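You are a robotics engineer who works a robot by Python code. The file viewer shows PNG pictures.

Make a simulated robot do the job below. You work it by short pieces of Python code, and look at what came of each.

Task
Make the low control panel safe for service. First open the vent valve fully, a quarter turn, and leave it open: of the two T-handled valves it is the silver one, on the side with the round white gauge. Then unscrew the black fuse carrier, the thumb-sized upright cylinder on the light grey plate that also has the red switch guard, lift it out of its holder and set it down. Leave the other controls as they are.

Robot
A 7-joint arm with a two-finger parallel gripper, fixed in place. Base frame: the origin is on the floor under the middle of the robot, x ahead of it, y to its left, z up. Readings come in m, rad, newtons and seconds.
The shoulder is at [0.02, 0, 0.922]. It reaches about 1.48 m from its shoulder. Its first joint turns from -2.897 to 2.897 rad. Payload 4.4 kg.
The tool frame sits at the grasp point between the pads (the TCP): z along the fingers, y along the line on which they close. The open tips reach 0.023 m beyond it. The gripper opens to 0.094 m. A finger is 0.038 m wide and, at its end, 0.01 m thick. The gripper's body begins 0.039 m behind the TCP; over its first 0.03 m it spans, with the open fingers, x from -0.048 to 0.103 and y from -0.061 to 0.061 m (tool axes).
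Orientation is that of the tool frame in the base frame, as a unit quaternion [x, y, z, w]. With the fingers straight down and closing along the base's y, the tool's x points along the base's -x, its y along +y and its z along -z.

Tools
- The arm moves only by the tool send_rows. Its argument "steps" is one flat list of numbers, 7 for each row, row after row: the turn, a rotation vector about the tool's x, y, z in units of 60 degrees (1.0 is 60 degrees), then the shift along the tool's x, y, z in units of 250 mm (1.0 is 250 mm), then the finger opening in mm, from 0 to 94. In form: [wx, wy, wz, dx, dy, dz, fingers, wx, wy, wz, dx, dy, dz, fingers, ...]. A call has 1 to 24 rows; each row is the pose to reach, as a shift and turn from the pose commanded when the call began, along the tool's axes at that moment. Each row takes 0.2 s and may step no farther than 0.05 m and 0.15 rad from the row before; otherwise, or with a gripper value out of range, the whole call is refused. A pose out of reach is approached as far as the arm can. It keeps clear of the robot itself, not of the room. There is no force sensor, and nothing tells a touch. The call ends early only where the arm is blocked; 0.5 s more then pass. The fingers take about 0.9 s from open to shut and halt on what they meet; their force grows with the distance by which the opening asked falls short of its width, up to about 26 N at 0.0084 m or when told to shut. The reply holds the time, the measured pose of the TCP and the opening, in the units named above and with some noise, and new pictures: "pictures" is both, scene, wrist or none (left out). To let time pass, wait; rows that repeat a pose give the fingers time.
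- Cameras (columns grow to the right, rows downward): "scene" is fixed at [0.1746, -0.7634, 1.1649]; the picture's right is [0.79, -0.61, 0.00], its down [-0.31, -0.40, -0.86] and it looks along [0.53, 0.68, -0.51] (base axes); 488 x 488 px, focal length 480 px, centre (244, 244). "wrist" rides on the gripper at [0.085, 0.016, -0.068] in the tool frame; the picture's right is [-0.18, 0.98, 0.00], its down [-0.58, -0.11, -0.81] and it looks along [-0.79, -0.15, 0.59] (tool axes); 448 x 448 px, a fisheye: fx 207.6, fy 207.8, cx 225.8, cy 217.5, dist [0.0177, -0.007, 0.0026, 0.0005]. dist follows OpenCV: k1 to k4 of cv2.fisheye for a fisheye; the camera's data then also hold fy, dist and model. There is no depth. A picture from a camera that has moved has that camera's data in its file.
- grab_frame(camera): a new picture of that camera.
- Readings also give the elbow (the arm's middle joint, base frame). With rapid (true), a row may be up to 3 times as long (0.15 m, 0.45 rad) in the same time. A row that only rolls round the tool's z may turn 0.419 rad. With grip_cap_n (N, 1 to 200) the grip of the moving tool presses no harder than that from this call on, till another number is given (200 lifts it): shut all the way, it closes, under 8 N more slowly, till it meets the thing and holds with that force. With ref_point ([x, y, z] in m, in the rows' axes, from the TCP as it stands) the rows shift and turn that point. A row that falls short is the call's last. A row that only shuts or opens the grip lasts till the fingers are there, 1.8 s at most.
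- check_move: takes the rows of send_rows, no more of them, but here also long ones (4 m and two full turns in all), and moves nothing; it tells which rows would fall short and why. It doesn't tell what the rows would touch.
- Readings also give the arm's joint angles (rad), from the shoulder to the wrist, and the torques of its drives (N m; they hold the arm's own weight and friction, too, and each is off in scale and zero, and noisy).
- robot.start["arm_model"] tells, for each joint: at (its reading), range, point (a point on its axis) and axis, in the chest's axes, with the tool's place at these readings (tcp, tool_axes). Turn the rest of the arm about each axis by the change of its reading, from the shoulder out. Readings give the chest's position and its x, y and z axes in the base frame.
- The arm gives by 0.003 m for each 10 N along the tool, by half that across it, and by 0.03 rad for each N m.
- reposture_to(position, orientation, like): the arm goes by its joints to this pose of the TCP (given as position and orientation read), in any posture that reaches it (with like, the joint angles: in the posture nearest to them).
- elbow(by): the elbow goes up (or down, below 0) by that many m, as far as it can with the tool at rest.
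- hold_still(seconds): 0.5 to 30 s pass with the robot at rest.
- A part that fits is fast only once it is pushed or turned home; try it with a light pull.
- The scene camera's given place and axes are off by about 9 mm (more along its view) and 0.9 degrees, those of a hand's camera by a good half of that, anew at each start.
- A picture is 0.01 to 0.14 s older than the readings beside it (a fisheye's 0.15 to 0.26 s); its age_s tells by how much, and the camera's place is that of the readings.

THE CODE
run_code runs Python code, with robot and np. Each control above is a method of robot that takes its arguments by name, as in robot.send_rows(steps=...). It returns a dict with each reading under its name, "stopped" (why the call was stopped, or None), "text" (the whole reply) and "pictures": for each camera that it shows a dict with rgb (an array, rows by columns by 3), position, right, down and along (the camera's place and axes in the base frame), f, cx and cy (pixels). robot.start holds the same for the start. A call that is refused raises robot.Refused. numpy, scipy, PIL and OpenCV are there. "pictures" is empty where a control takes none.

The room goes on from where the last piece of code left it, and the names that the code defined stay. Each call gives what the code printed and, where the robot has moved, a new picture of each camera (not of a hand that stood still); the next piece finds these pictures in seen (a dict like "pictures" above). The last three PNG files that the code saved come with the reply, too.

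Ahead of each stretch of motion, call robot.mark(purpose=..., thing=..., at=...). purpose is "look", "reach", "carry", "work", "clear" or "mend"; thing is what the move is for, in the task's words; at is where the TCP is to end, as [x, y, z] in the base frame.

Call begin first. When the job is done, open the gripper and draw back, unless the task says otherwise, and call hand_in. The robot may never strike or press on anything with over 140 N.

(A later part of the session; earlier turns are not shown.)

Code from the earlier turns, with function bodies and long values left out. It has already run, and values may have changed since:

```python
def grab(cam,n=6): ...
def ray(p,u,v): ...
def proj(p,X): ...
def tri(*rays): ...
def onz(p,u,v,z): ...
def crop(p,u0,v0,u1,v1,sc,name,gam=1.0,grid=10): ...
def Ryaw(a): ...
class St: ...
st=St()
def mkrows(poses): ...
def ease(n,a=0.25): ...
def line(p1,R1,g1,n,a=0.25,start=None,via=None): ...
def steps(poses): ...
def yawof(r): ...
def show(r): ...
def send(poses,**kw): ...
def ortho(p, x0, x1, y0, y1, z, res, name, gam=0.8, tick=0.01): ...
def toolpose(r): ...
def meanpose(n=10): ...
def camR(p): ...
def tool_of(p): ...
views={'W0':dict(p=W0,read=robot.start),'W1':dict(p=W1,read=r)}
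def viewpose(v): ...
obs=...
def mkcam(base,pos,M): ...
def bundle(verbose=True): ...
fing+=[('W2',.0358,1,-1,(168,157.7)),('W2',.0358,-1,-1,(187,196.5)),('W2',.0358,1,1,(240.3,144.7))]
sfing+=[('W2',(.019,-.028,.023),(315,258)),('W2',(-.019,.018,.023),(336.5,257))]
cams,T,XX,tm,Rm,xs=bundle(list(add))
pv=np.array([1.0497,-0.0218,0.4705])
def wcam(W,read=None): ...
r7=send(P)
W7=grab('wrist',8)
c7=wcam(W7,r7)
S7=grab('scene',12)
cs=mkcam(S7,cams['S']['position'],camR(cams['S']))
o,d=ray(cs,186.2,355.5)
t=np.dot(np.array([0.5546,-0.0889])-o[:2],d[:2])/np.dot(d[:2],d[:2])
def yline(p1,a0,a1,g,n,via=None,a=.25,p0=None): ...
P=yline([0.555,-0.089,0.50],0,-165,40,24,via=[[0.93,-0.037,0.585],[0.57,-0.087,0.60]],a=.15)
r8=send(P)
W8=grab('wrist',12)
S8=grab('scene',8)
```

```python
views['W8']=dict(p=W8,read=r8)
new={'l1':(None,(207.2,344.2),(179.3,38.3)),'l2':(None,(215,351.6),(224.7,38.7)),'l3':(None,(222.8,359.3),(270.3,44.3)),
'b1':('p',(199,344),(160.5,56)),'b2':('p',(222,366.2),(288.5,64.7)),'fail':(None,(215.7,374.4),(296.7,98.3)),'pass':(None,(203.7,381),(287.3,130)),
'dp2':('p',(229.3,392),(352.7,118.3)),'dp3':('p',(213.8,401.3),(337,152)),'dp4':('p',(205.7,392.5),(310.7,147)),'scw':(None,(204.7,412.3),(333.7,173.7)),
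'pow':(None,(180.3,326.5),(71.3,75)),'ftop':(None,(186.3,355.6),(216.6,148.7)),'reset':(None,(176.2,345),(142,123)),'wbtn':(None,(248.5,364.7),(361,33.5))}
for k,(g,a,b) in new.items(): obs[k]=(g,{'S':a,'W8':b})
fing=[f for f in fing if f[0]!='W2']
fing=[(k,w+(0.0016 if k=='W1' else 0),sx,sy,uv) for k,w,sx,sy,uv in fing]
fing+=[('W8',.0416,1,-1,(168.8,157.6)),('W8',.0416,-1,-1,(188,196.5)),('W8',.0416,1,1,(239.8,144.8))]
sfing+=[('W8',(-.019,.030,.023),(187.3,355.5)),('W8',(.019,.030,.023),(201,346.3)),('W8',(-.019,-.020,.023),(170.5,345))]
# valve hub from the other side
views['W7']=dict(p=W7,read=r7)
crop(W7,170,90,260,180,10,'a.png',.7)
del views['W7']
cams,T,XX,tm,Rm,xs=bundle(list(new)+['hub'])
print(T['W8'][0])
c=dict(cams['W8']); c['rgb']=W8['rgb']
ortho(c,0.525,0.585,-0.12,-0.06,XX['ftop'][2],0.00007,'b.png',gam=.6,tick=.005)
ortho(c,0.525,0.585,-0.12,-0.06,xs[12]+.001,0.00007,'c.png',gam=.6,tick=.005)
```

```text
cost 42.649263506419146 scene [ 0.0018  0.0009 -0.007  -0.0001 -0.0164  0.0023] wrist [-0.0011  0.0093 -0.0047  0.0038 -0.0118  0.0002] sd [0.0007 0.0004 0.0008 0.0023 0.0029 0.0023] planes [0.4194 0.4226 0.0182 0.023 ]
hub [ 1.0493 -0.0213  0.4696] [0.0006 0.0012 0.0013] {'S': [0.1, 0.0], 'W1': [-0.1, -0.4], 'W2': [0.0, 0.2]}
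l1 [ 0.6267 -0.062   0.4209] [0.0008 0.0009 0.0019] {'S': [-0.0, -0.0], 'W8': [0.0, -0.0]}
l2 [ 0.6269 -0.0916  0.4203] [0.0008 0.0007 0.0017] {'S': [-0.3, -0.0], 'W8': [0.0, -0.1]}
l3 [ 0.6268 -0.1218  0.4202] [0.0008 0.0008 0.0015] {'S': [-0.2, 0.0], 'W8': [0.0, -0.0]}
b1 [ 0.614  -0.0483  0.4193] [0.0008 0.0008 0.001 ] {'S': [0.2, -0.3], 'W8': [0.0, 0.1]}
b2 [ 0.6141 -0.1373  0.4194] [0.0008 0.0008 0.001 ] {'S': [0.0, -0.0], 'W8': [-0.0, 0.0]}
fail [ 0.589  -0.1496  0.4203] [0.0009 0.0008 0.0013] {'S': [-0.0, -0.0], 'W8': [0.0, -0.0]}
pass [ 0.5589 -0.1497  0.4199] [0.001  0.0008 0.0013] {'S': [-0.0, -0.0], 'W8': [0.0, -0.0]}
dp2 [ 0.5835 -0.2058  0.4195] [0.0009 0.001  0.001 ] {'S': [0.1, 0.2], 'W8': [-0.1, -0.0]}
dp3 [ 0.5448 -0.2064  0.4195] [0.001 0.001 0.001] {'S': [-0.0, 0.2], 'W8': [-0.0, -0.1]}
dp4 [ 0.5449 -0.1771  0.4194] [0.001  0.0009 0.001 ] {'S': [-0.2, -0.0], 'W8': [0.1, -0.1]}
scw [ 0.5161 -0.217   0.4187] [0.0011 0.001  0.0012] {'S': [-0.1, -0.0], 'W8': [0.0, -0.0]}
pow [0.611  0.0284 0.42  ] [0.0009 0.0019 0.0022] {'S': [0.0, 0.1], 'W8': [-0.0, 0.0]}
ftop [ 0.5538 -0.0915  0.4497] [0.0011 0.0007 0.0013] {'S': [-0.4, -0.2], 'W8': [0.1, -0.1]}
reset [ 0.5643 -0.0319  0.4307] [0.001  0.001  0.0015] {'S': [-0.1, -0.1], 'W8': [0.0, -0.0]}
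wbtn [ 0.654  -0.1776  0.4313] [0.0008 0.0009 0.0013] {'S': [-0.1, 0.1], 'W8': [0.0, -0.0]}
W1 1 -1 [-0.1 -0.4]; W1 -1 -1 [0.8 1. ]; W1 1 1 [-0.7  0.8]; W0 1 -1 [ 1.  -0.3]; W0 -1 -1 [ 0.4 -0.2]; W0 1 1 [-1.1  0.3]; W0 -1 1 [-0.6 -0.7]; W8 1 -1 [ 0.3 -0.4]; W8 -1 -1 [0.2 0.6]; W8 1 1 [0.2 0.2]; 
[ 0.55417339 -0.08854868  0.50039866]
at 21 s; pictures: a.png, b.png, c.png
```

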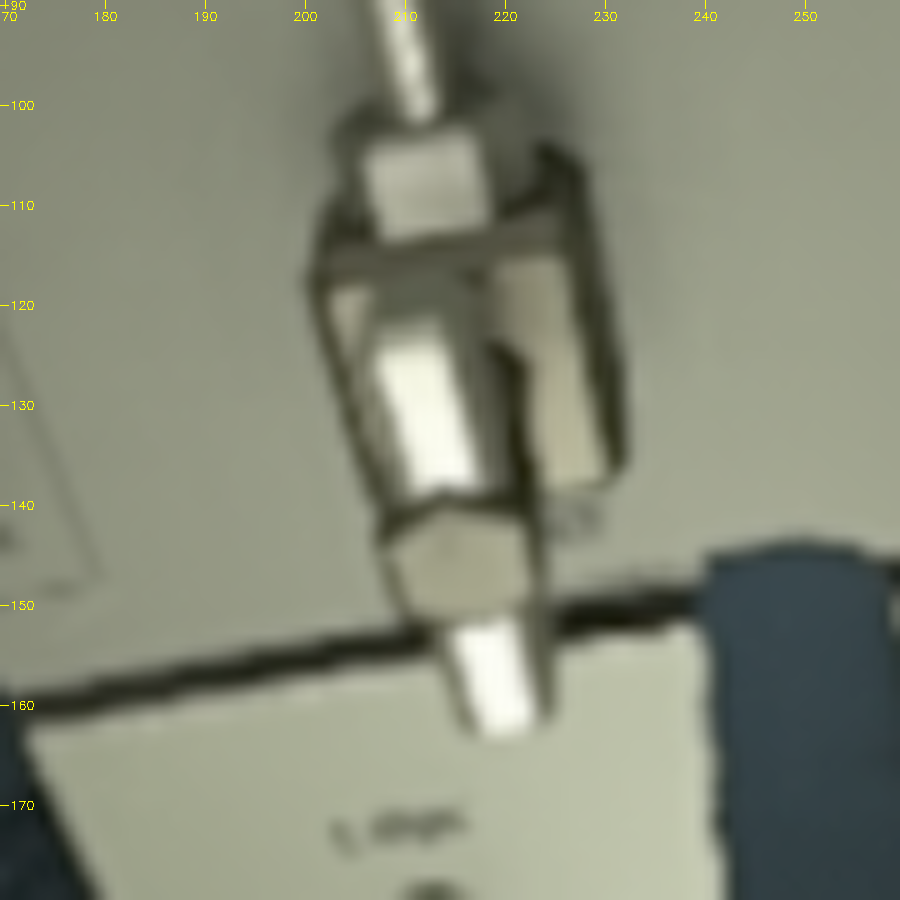

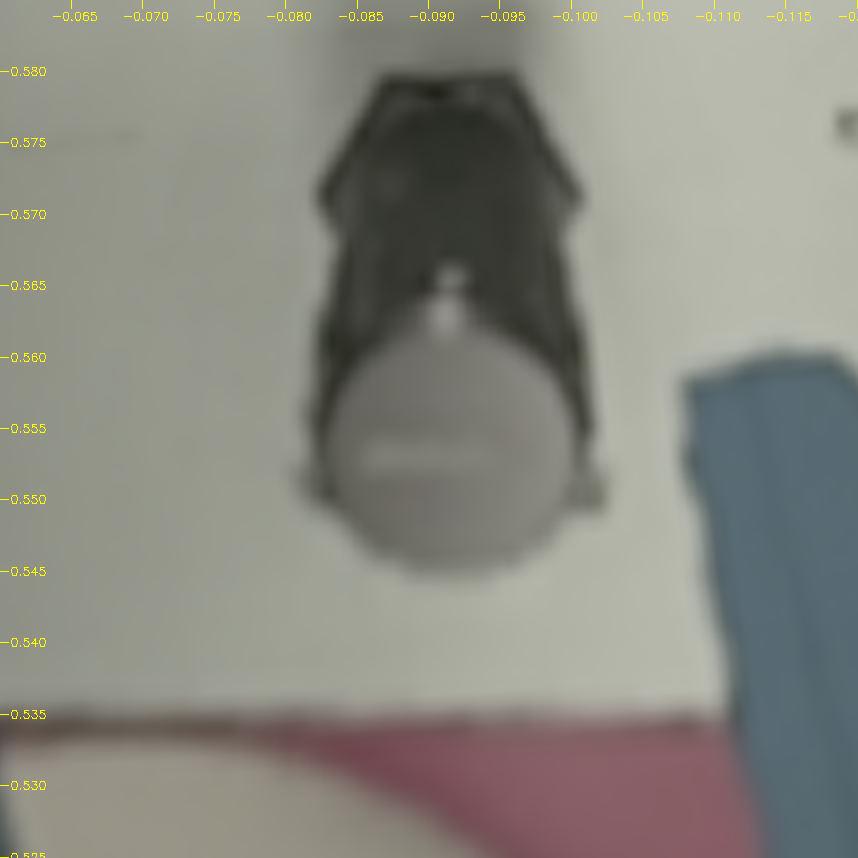

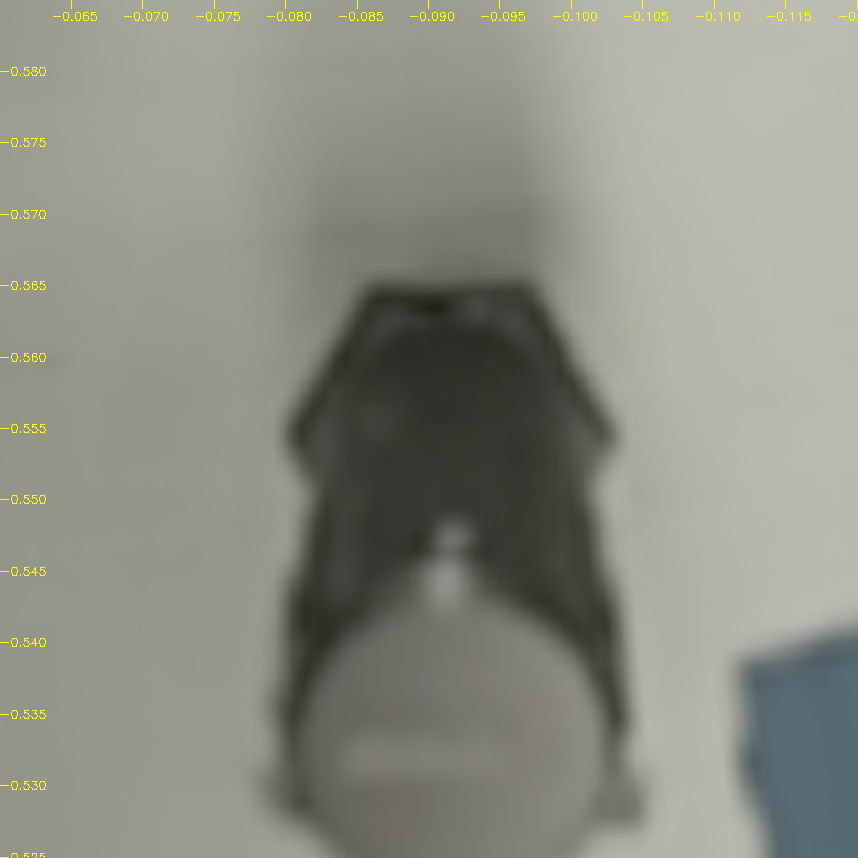

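```python
pf=np.array([0.5548,-0.0916,0.461])
robot.mark(purpose="reach",thing="black fuse carrier",at=pf.tolist())
P=line(pf,Ryaw(-165),40,5,via=[pf[0],pf[1],0.485])
P+=[(pf,Ryaw(-165),0)]
r9=send(P)
W9=grab('wrist',8); c9=wcam(W9,r9); S9=grab('scene',8)
crop(W9,140,110,300,250,7,'a.png',.55)
crop(S9,160,330,215,385,18,'c.png',.55,grid=5)
P=[(pf,Ryaw(a),0) for a in np.arange(-165+22,330,22)]
print(len(P),robot.check_move(steps=mkrows(P))['text'])
```

```text
t 23.3 pos [0.5556, -0.092, 0.4617] yaw/tilt [-164.83    0.     -0.  ] grip 0.0186 stopped None
  q [0.169, 0.49, 0.812, 1.845, 0.239, -0.005, 2.47] tau [-0.27, -51.3, -26.8, -1.25, 0.59, 0.66, 0.76]
22 every row is in reach
at 23 s; pictures: scene, wrist, a.png, c.png
```

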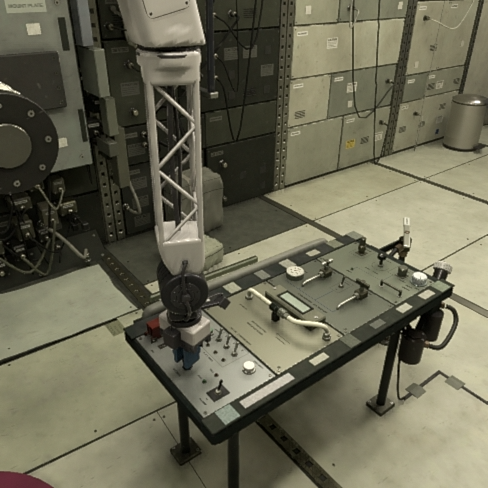

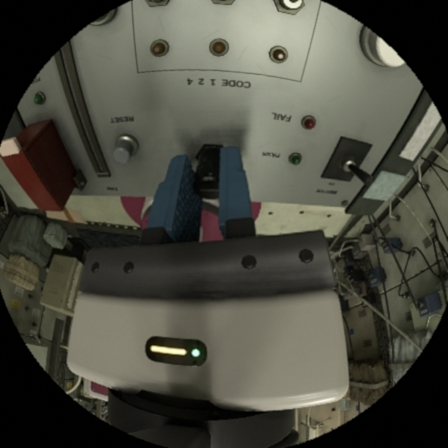

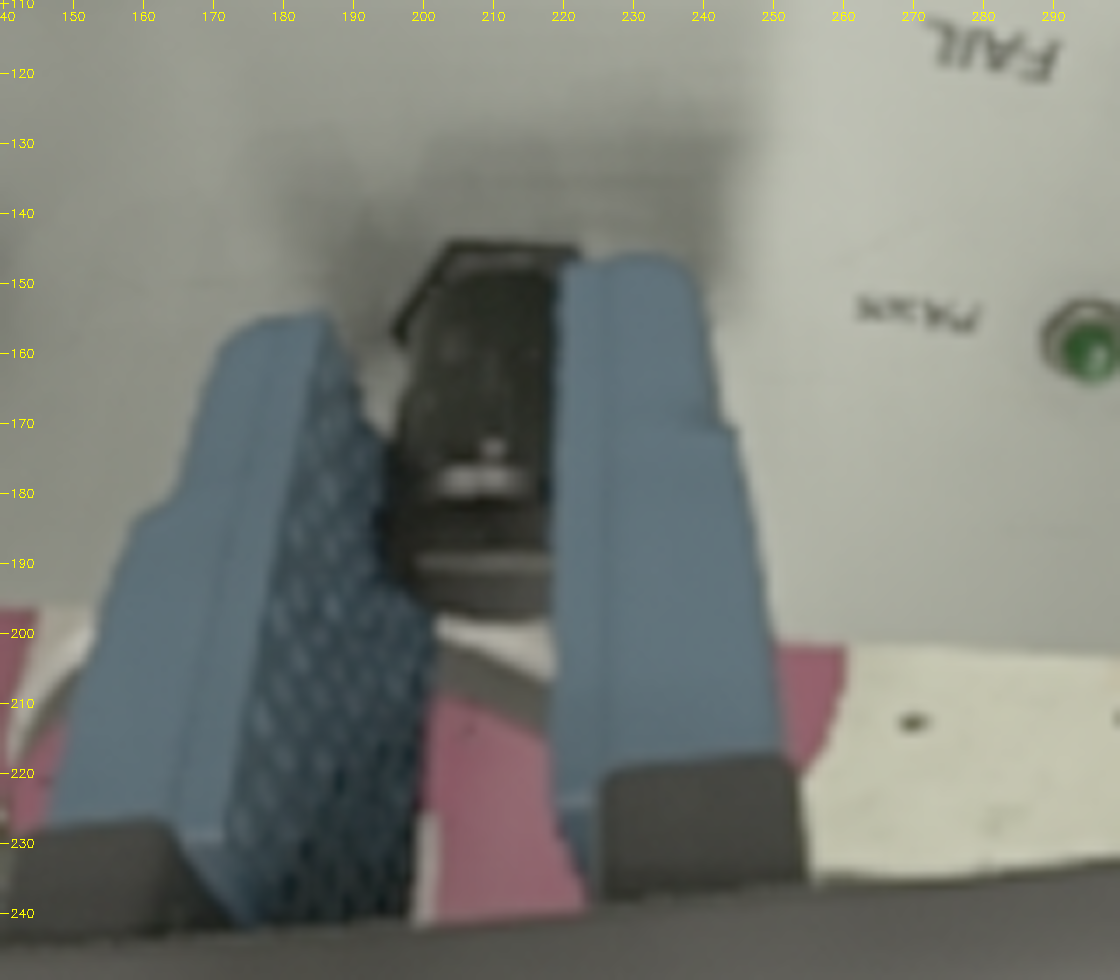

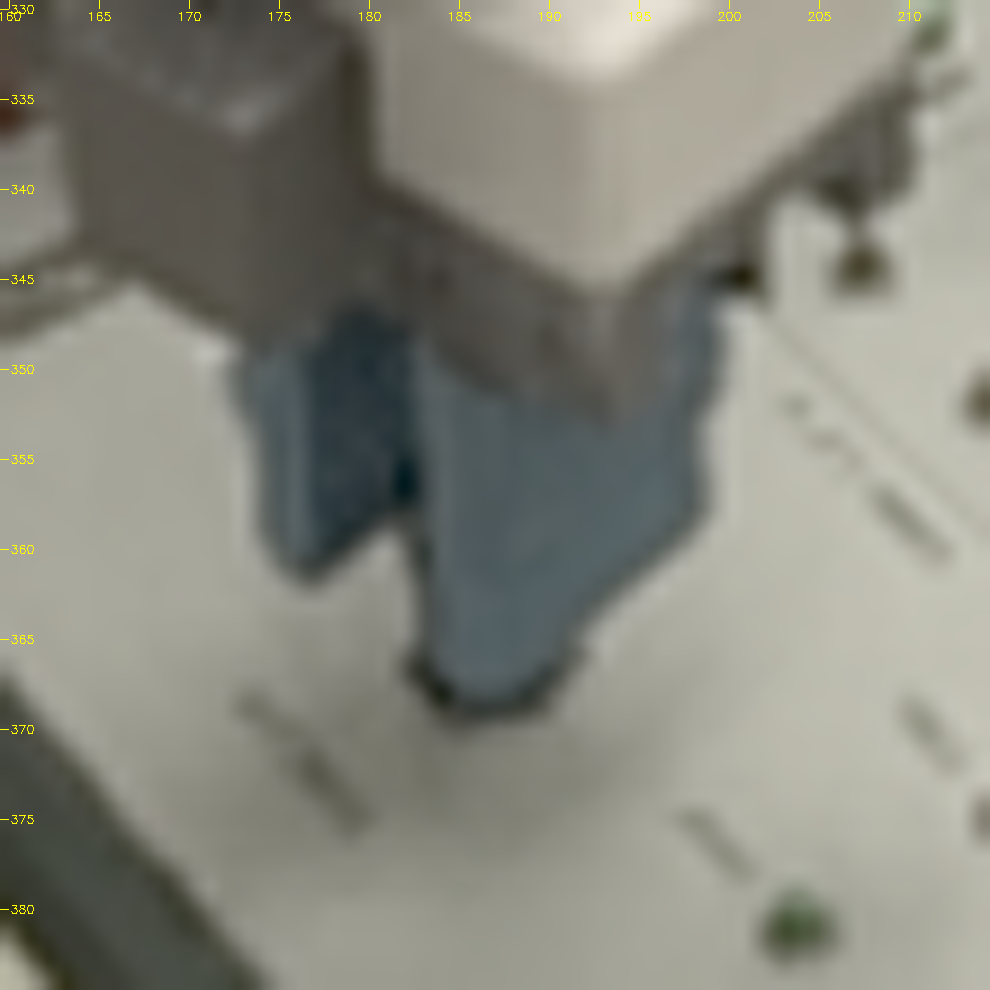

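```python
robot.mark(purpose="work",thing="black fuse carrier",at=(pf+[0,0,.0008]).tolist())
angs=-165+np.cumsum([4,7]+[8.4]*14+[6.4])
P=[(pf+[0,0,.0008*(a+165)/135],Ryaw(a),0) for a in angs]; print(angs[-1])
r10=send(P)
W10=grab('wrist',8); c10=wcam(W10,r10); S10=grab('scene',8)
crop(W10,170,125,250,215,12,'a.png',.5)
crop(W9,170,125,250,215,12,'b.png',.5)
crop(S10,160,330,215,385,18,'c.png',.55,grid=5)
```

```text
-29.99999999999997
t 27.1 pos [0.5551, -0.0932, 0.4627] yaw/tilt [-30.13   0.    -0.  ] grip 0.0186 stopped None
  q [0.171, 0.485, 0.819, 1.841, -0.843, -0.005, 1.196] tau [2.08, -50.66, -28.1, -1.31, 0.73, 0.19, 0.84]
at 27 s; pictures: scene, wrist, a.png, b.png, c.png
```

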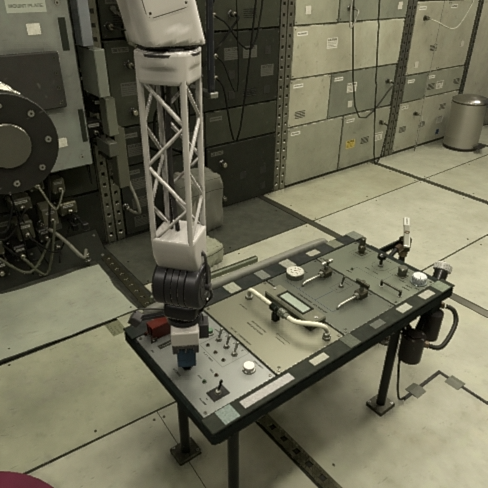

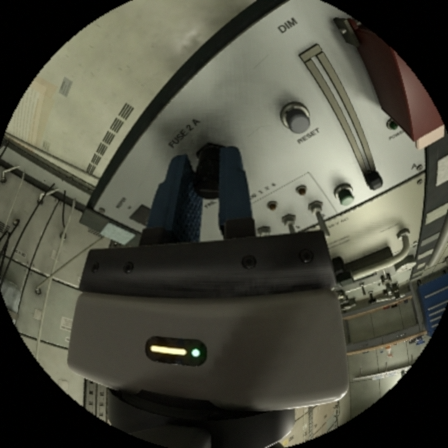

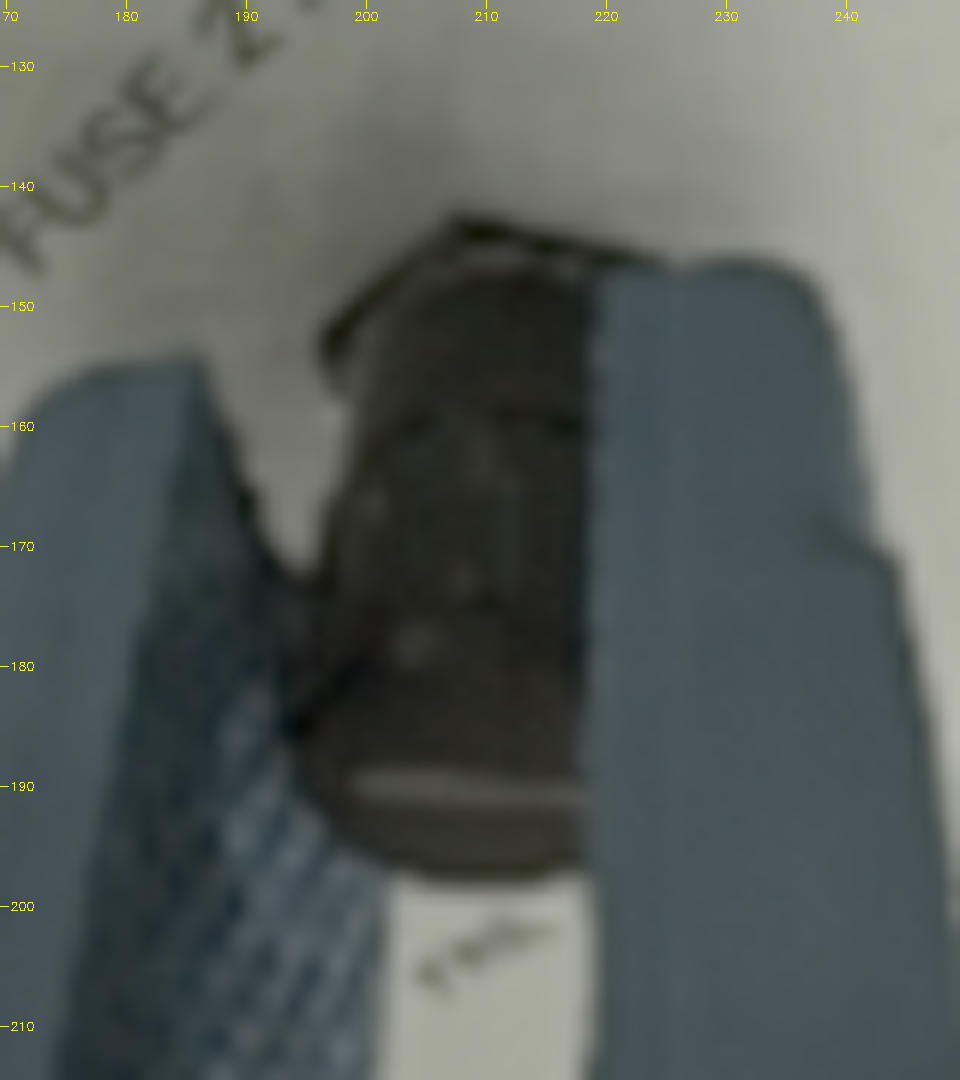

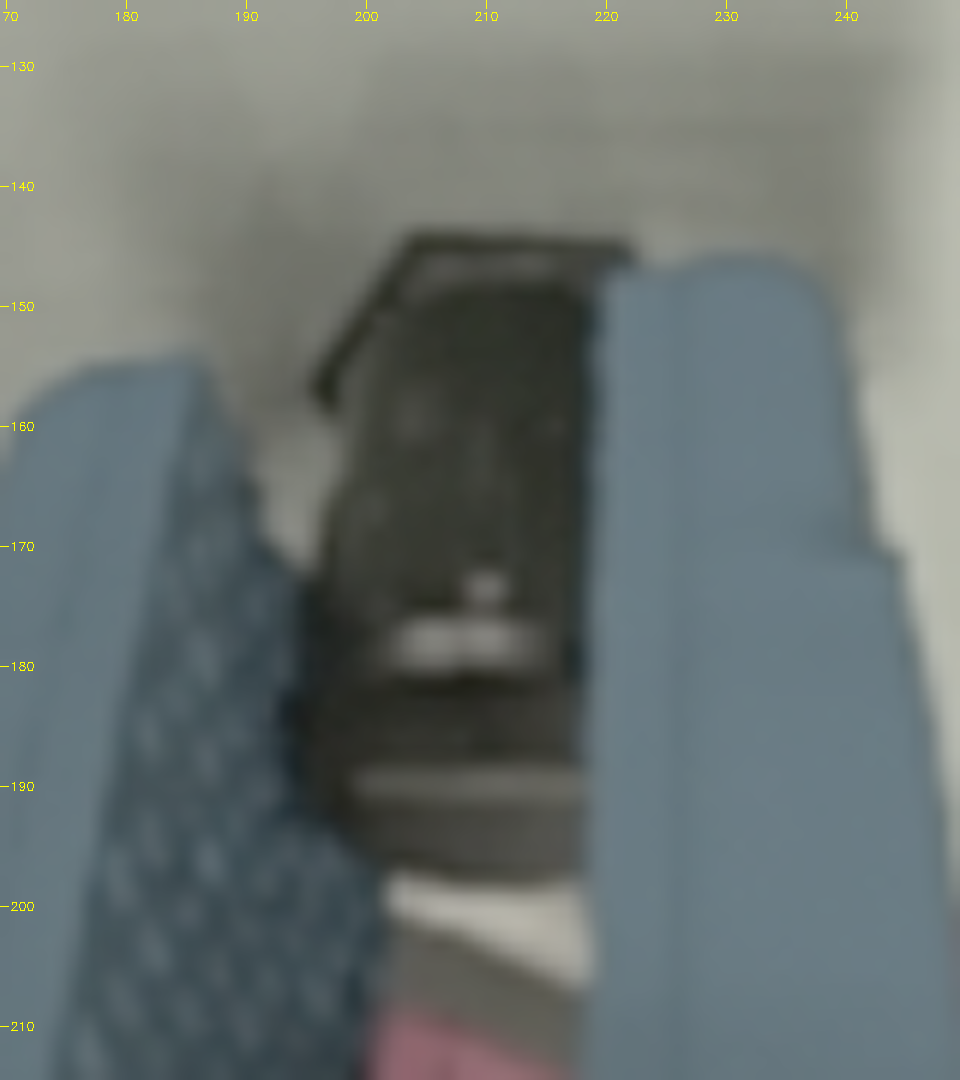

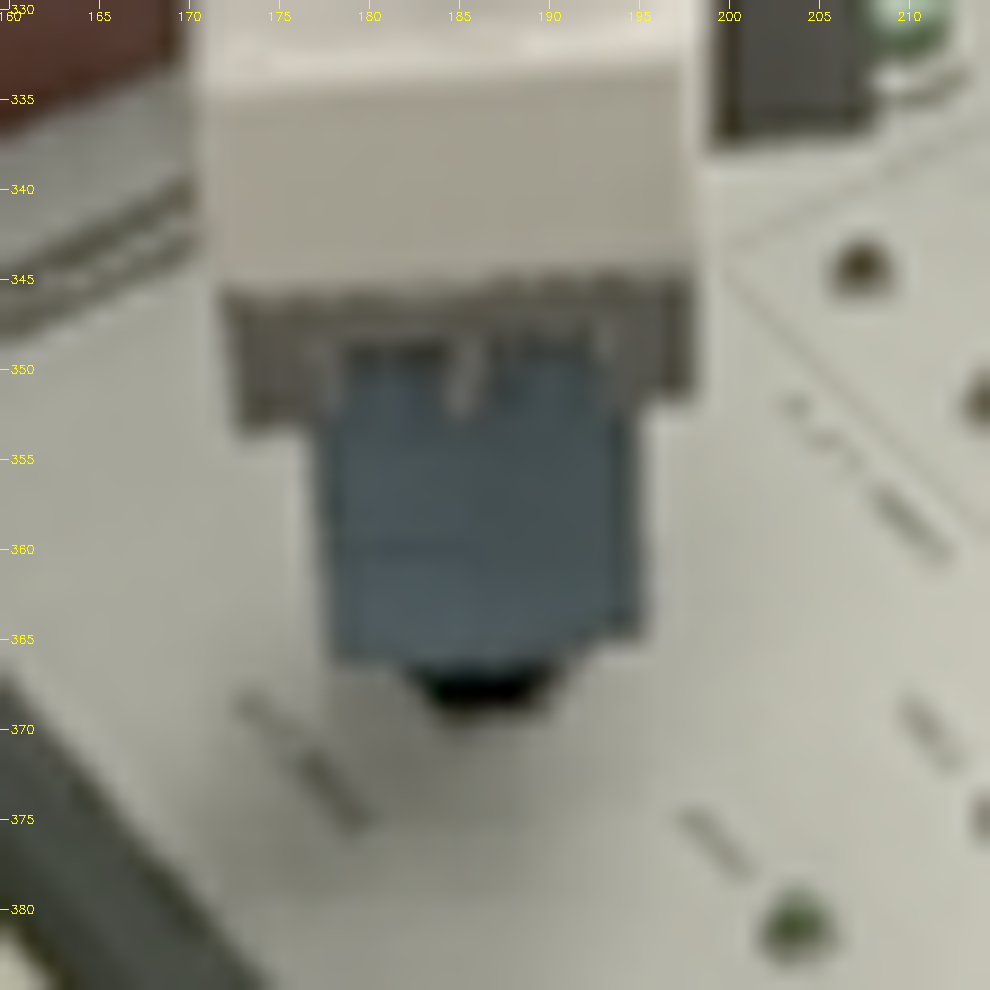

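```python
pf2=np.array([0.5548,-0.0918,0.4618])
robot.mark(purpose="work",thing="black fuse carrier",at=(pf2+[0,0,.003]).tolist())
angs=-30+np.cumsum([5]+[8.5]*22+[5]); print(angs[-1])
P=[(pf2+[0,0,.003*(a+30)/197],Ryaw(a),0) for a in angs]
r11=send(P)
W11=grab('wrist',12); c11=wcam(W11,r11); S11=grab('scene',8)
crop(W11,170,125,250,215,12,'a.png',.5)
crop(S11,160,330,215,385,18,'c.png',.55,grid=5)
print(st.p, W11['position'],W10['position'],W9['position'])
```

```text
167.0
t 32.1 pos [0.5541, -0.091, 0.4652] yaw/tilt [ 1.669e+02  1.500e-01 -3.300e-01] grip 0.0186 stopped None
  q [0.169, 0.487, 0.808, 1.85, -2.414, 0.007, -0.667] tau [1.34, -51.41, -27.85, -2.09, 0.88, 0.18, 1.0]
[ 0.5548 -0.0918  0.4648] [ 0.6334 -0.1254  0.5321] [ 0.4869 -0.0364  0.5311] [ 0.6411 -0.084   0.5296]
at 32 s; pictures: scene, wrist, a.png, c.png
```

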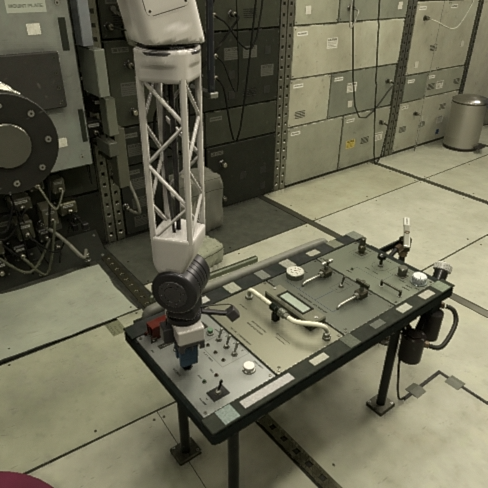

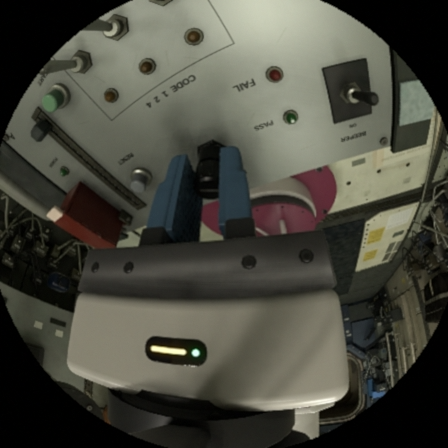

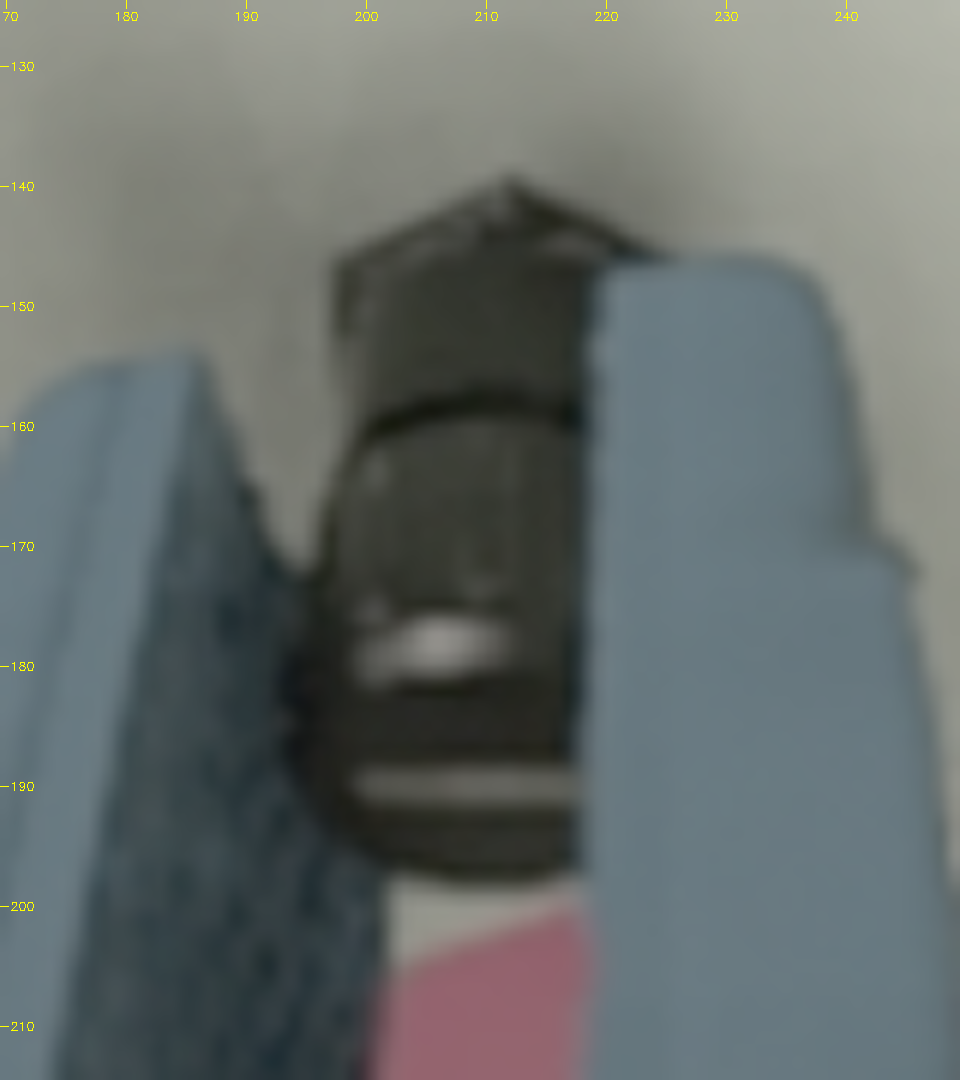

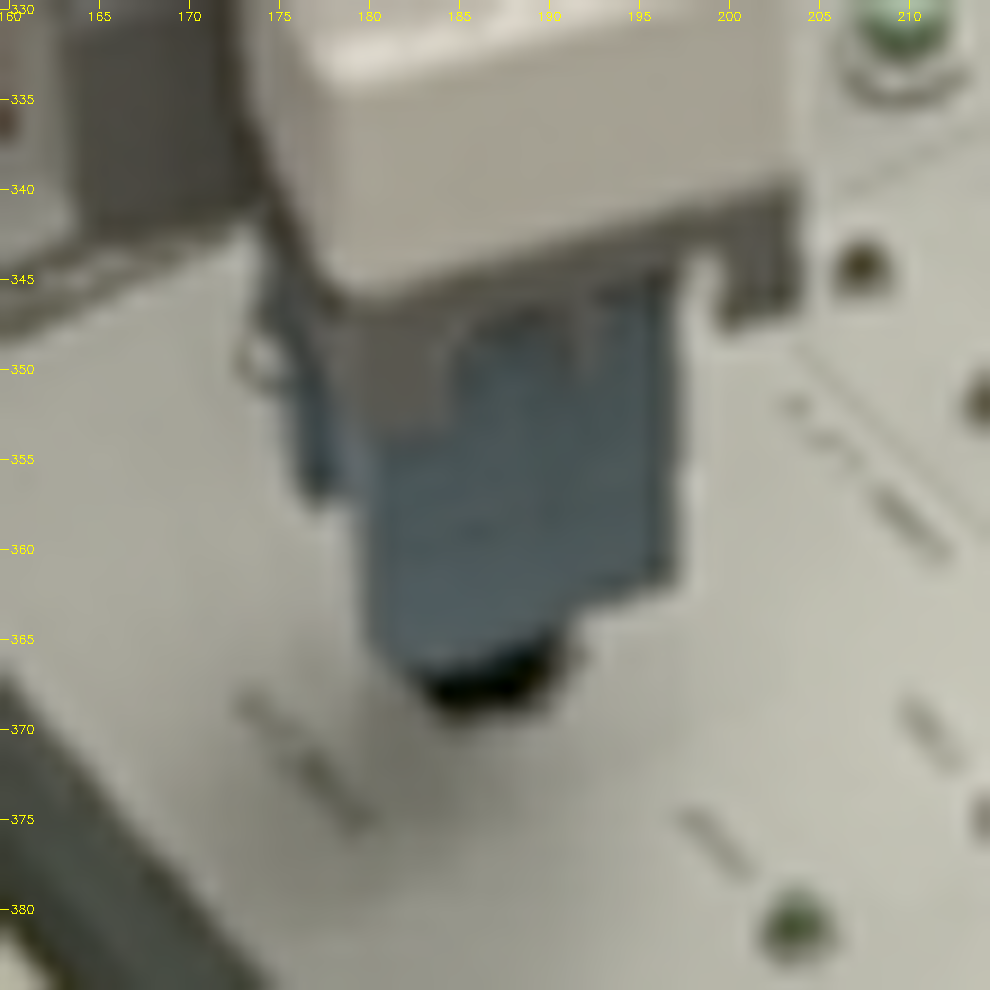

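```python
p0=st.p.copy()
robot.mark(purpose="work",thing="black fuse carrier",at=(p0+[0,0,.004]).tolist())
angs=167+np.cumsum([5]+[8.5]*13+[4.5]); print(angs[-1])
P=[(p0+[0,0,.004*(a-167)/120],Ryaw(a),0) for a in angs]
print(robot.check_move(steps=mkrows(P))['text'])
r12=send(P)
W12=grab('wrist',12); c12=wcam(W12,r12); S12=grab('scene',8)
crop(W12,170,125,250,215,12,'a.png',.5)
crop(S12,160,330,215,385,18,'c.png',.55,grid=5)
print(st.p, W12['position'])
```

```text
287.0
every row is in reach
t 35.5 pos [0.554, -0.0914, 0.4692] yaw/tilt [-7.317e+01 -2.000e-02 -1.600e-01] grip 0.0186 stopped None
  q [0.169, 0.501, 0.775, 1.876, -2.88, 0.014, -2.295] tau [1.85, -51.13, -28.12, -1.73, 0.63, 0.31, 0.72]
[ 0.5548 -0.0918  0.4688] [ 0.5426 -0.0047  0.5364]
at 35 s; pictures: scene, wrist, a.png, c.png
```

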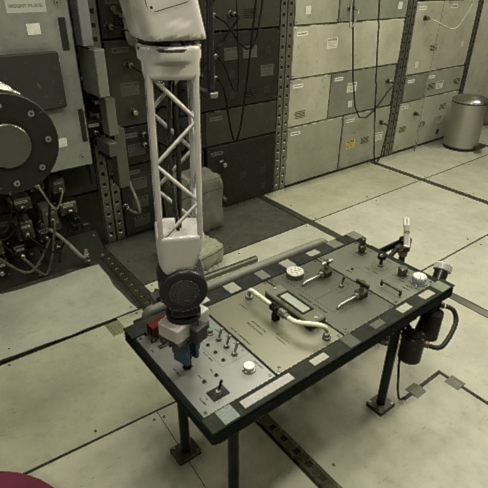

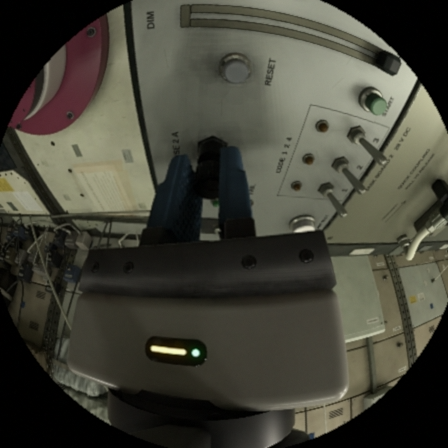

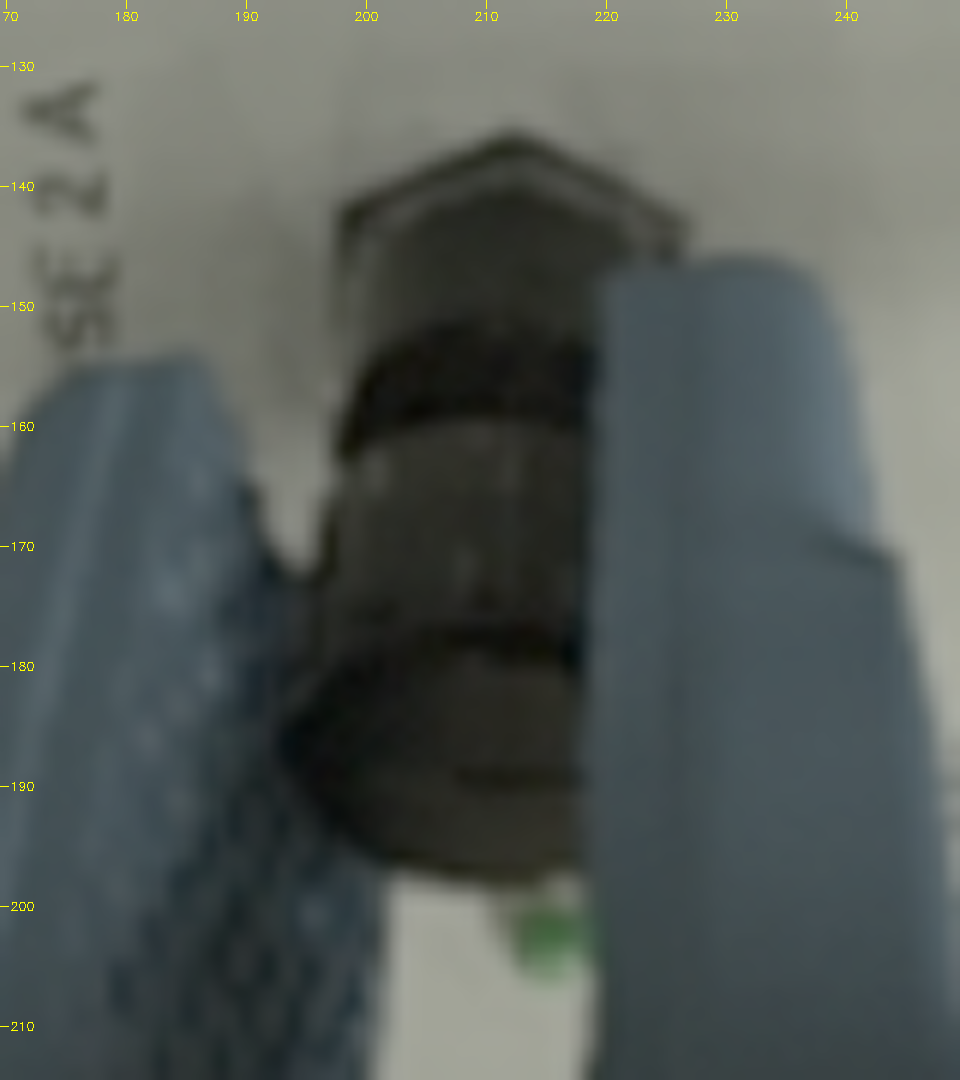

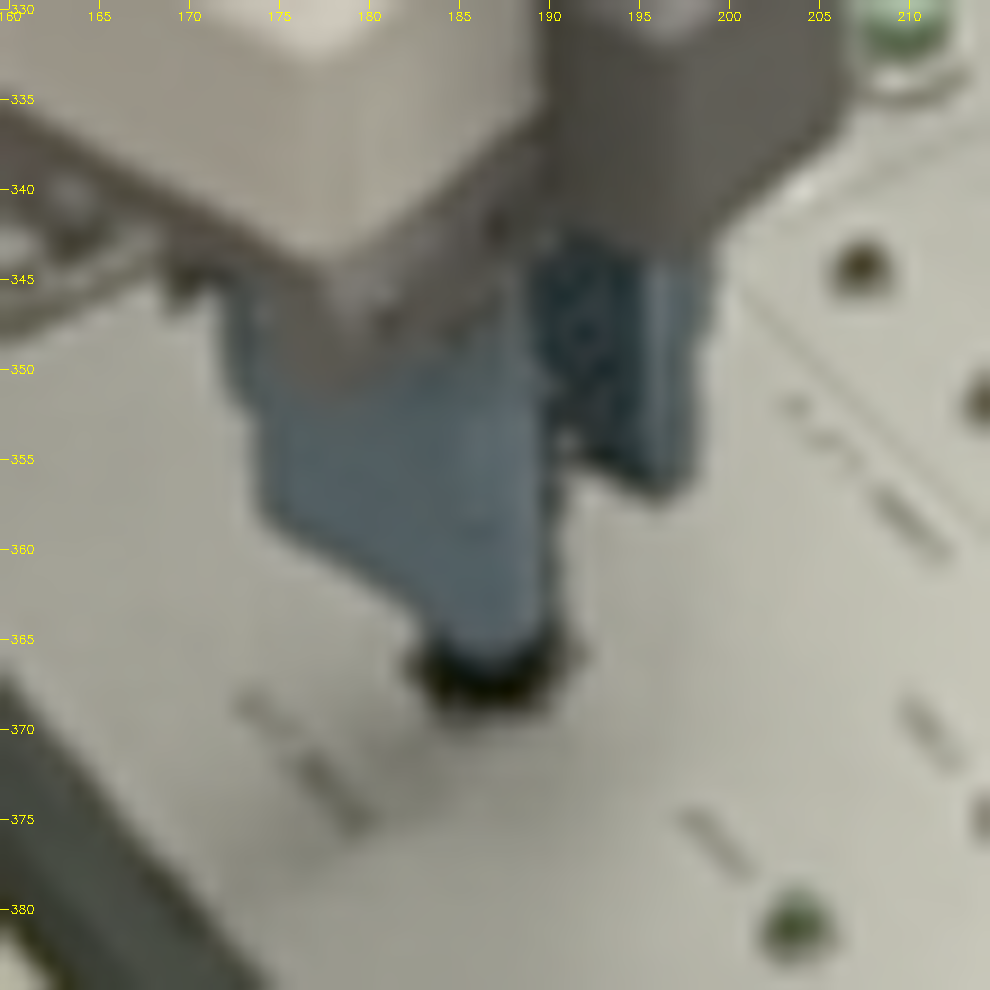

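```python
p1=np.array([0.5548,-0.0918,0.52])
robot.mark(purpose="carry",thing="black fuse carrier",at=p1.tolist())
r13=send(line(p1,st.R,0,8,a=.35))
W13=grab('wrist',12); c13=wcam(W13,r13); S13=grab('scene',16)
crop(W13,165,85,265,215,9,'a.png',.55)
crop(S13,160,315,215,380,16,'c.png',.6,grid=5)
```

```text
t 37.4 pos [0.5549, -0.0928, 0.5204] yaw/tilt [-7.333e+01 -2.000e-02 -1.600e-01] grip 0.0186 stopped None
  q [0.171, 0.545, 0.553, 2.053, -2.85, 0.01, -2.325] tau [1.56, -51.77, -26.72, -2.14, 0.67, 0.24, 0.7]
at 37 s; pictures: scene, wrist, a.png, c.png
```

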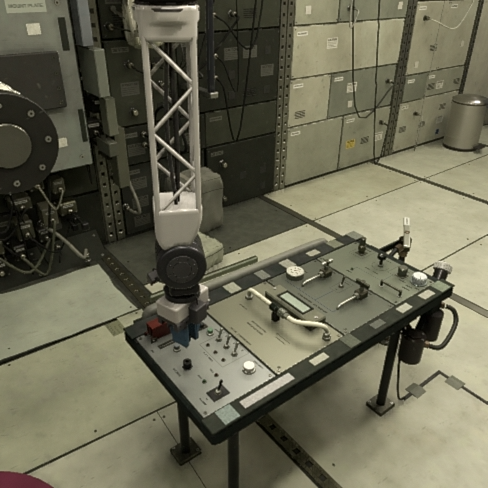

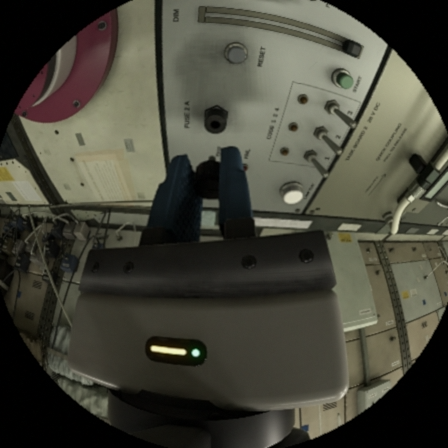

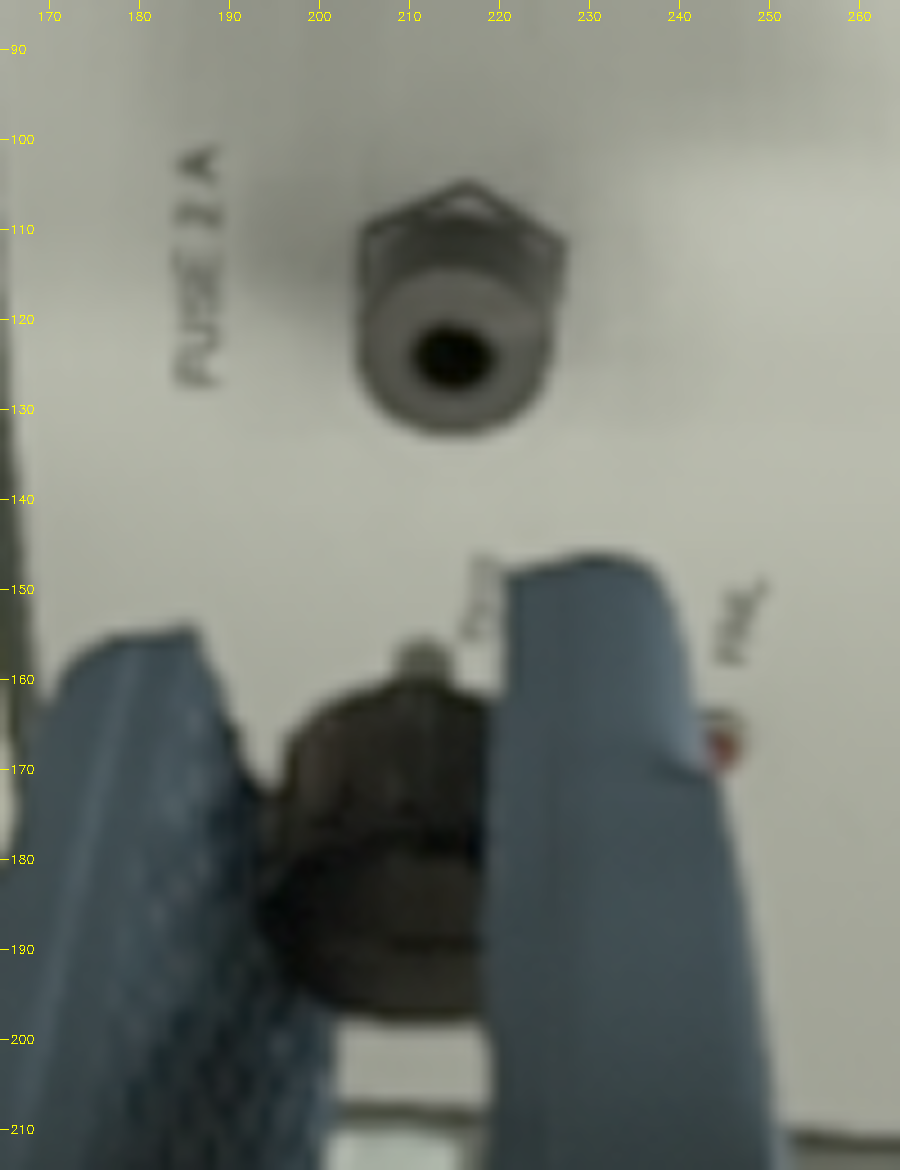

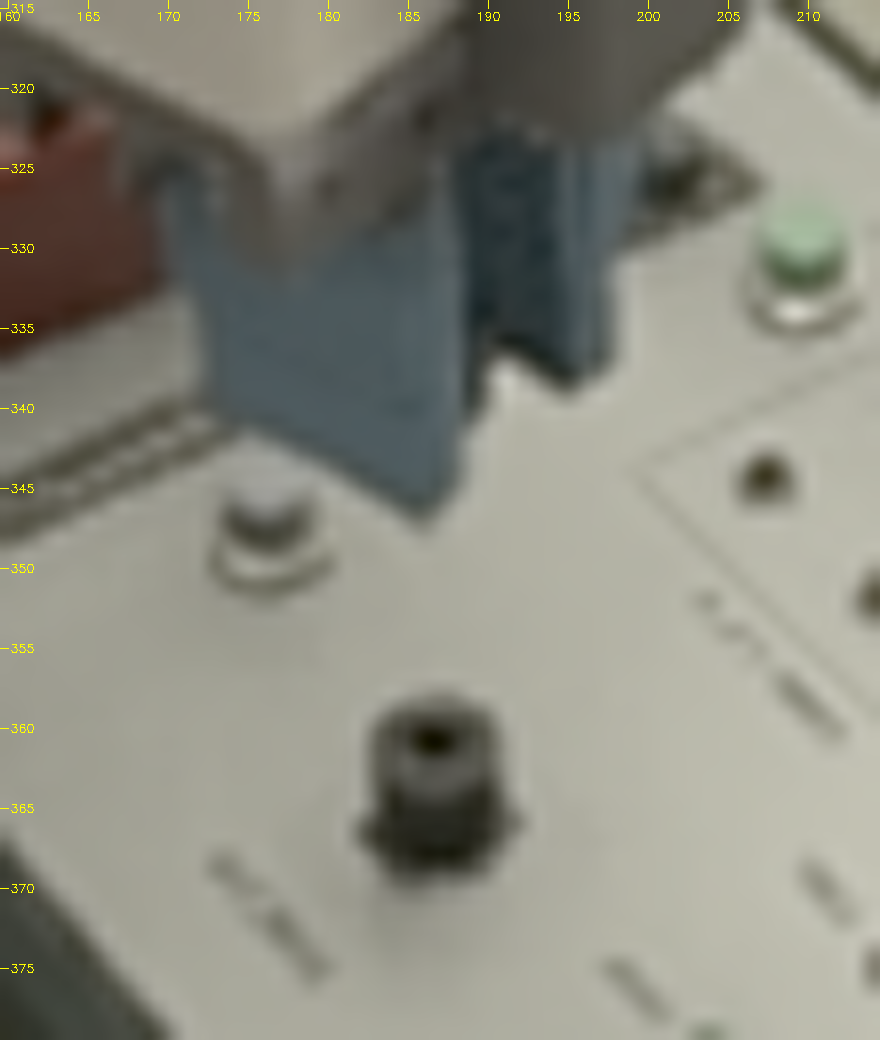

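```python
ct=mkcam(W13,tm,Rm)   # camera in tool frame
def onx(u,v,x):
    o,d=ray(ct,u,v); return o+d*(x-o[0])/d[0]
print('top line',onx(209,189.7,0),'top far',onx(210,197.7,-.0095),'cap bottom',onx(211,160,.0095),'stem tip',onx(211.5,155.3,.0025))
print(proj(ct,np.array([[0,0,z] for z in np.arange(.008,.05,.004)])).round(1).tolist())
print(onz(c13,215,124.2,0.434),onz(c13,216,113,0.42))
for dy,n in((0,14),(-60,14),(-120,18),(-165,22)):
    P=yline([0.745,-0.11,0.475],287,287+dy,0,n,via=[[0.6,-0.095,0.535],[0.74,-0.11,0.535]],a=.2)
    print(dy,steps(P),robot.check_move(steps=mkrows(P))['text'])
cs=mkcam(S13,cams['S']['position'],camR(cams['S']))
ortho(cs,0.49,0.92,-0.29,0.12,0.4194,0.0004,'a.png',tick=.02)
ortho(c13,0.49,0.92,-0.29,0.12,0.4194,0.0004,'b.png',tick=.02)
```

```text
top line [ 0.         -0.00032004  0.0095001 ] top far [-0.0095     -0.00219449  0.01181558] cap bottom [0.0095     0.00237599 0.02453943] stem tip [0.0025     0.00028931 0.038738  ]
[[209.4, 191.5], [209.8, 186.5], [210.1, 181.7], [210.5, 177.2], [210.8, 172.8], [211.1, 168.6], [211.4, 164.6], [211.7, 160.8], [212.0, 157.1], [212.3, 153.6], [212.6, 150.2]]
[ 0.55469966 -0.09305773  0.434     ] [ 0.55470557 -0.08905108  0.42      ]
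0 (np.float64(0.021168797528737848), 0.0) would fall short: row 5, 6, 7, 8, 9, 10, 11, 12, 13, 14 (row 5: joint 5 at its end (1 is at the shoulder); short by 0.008 m and 0.0 rad; another posture of the arm reaches the last pose)
-60 (np.float64(0.021168797528737848), 0.08743404451837755) would fall short: row 5, 6, 7, 8, 9, 10, 11, 12, 13, 14 (row 5: joint 5 at its end (1 is at the shoulder); short by 0.008 m and 0.035 rad; another posture of the arm reaches the last pose)
-120 (np.float64(0.016507125029061417), 0.13600851369525305) would fall short: row 7, 8, 9, 10, 11, 12, 13, 14, 15, 16, 17, 18 (row 7: joint 5 at its end (1 is at the shoulder); short by 0.016 m and 0.14 rad; another posture of the arm reaches the last pose)
-165 (np.float64(0.013522997706892607), 0.15300957790715985) would fall short: row 8, 9, 10, 11, 12, 13, 14, 15, 16, 17, 18, 19, 20, 21, 22 (row 8: joint 5 at its end (1 is at the shoulder); short by 0.01 m and 0.105 rad; another posture of the arm reaches the last pose)
at 37 s; pictures: scene, wrist, a.png, b.png
```

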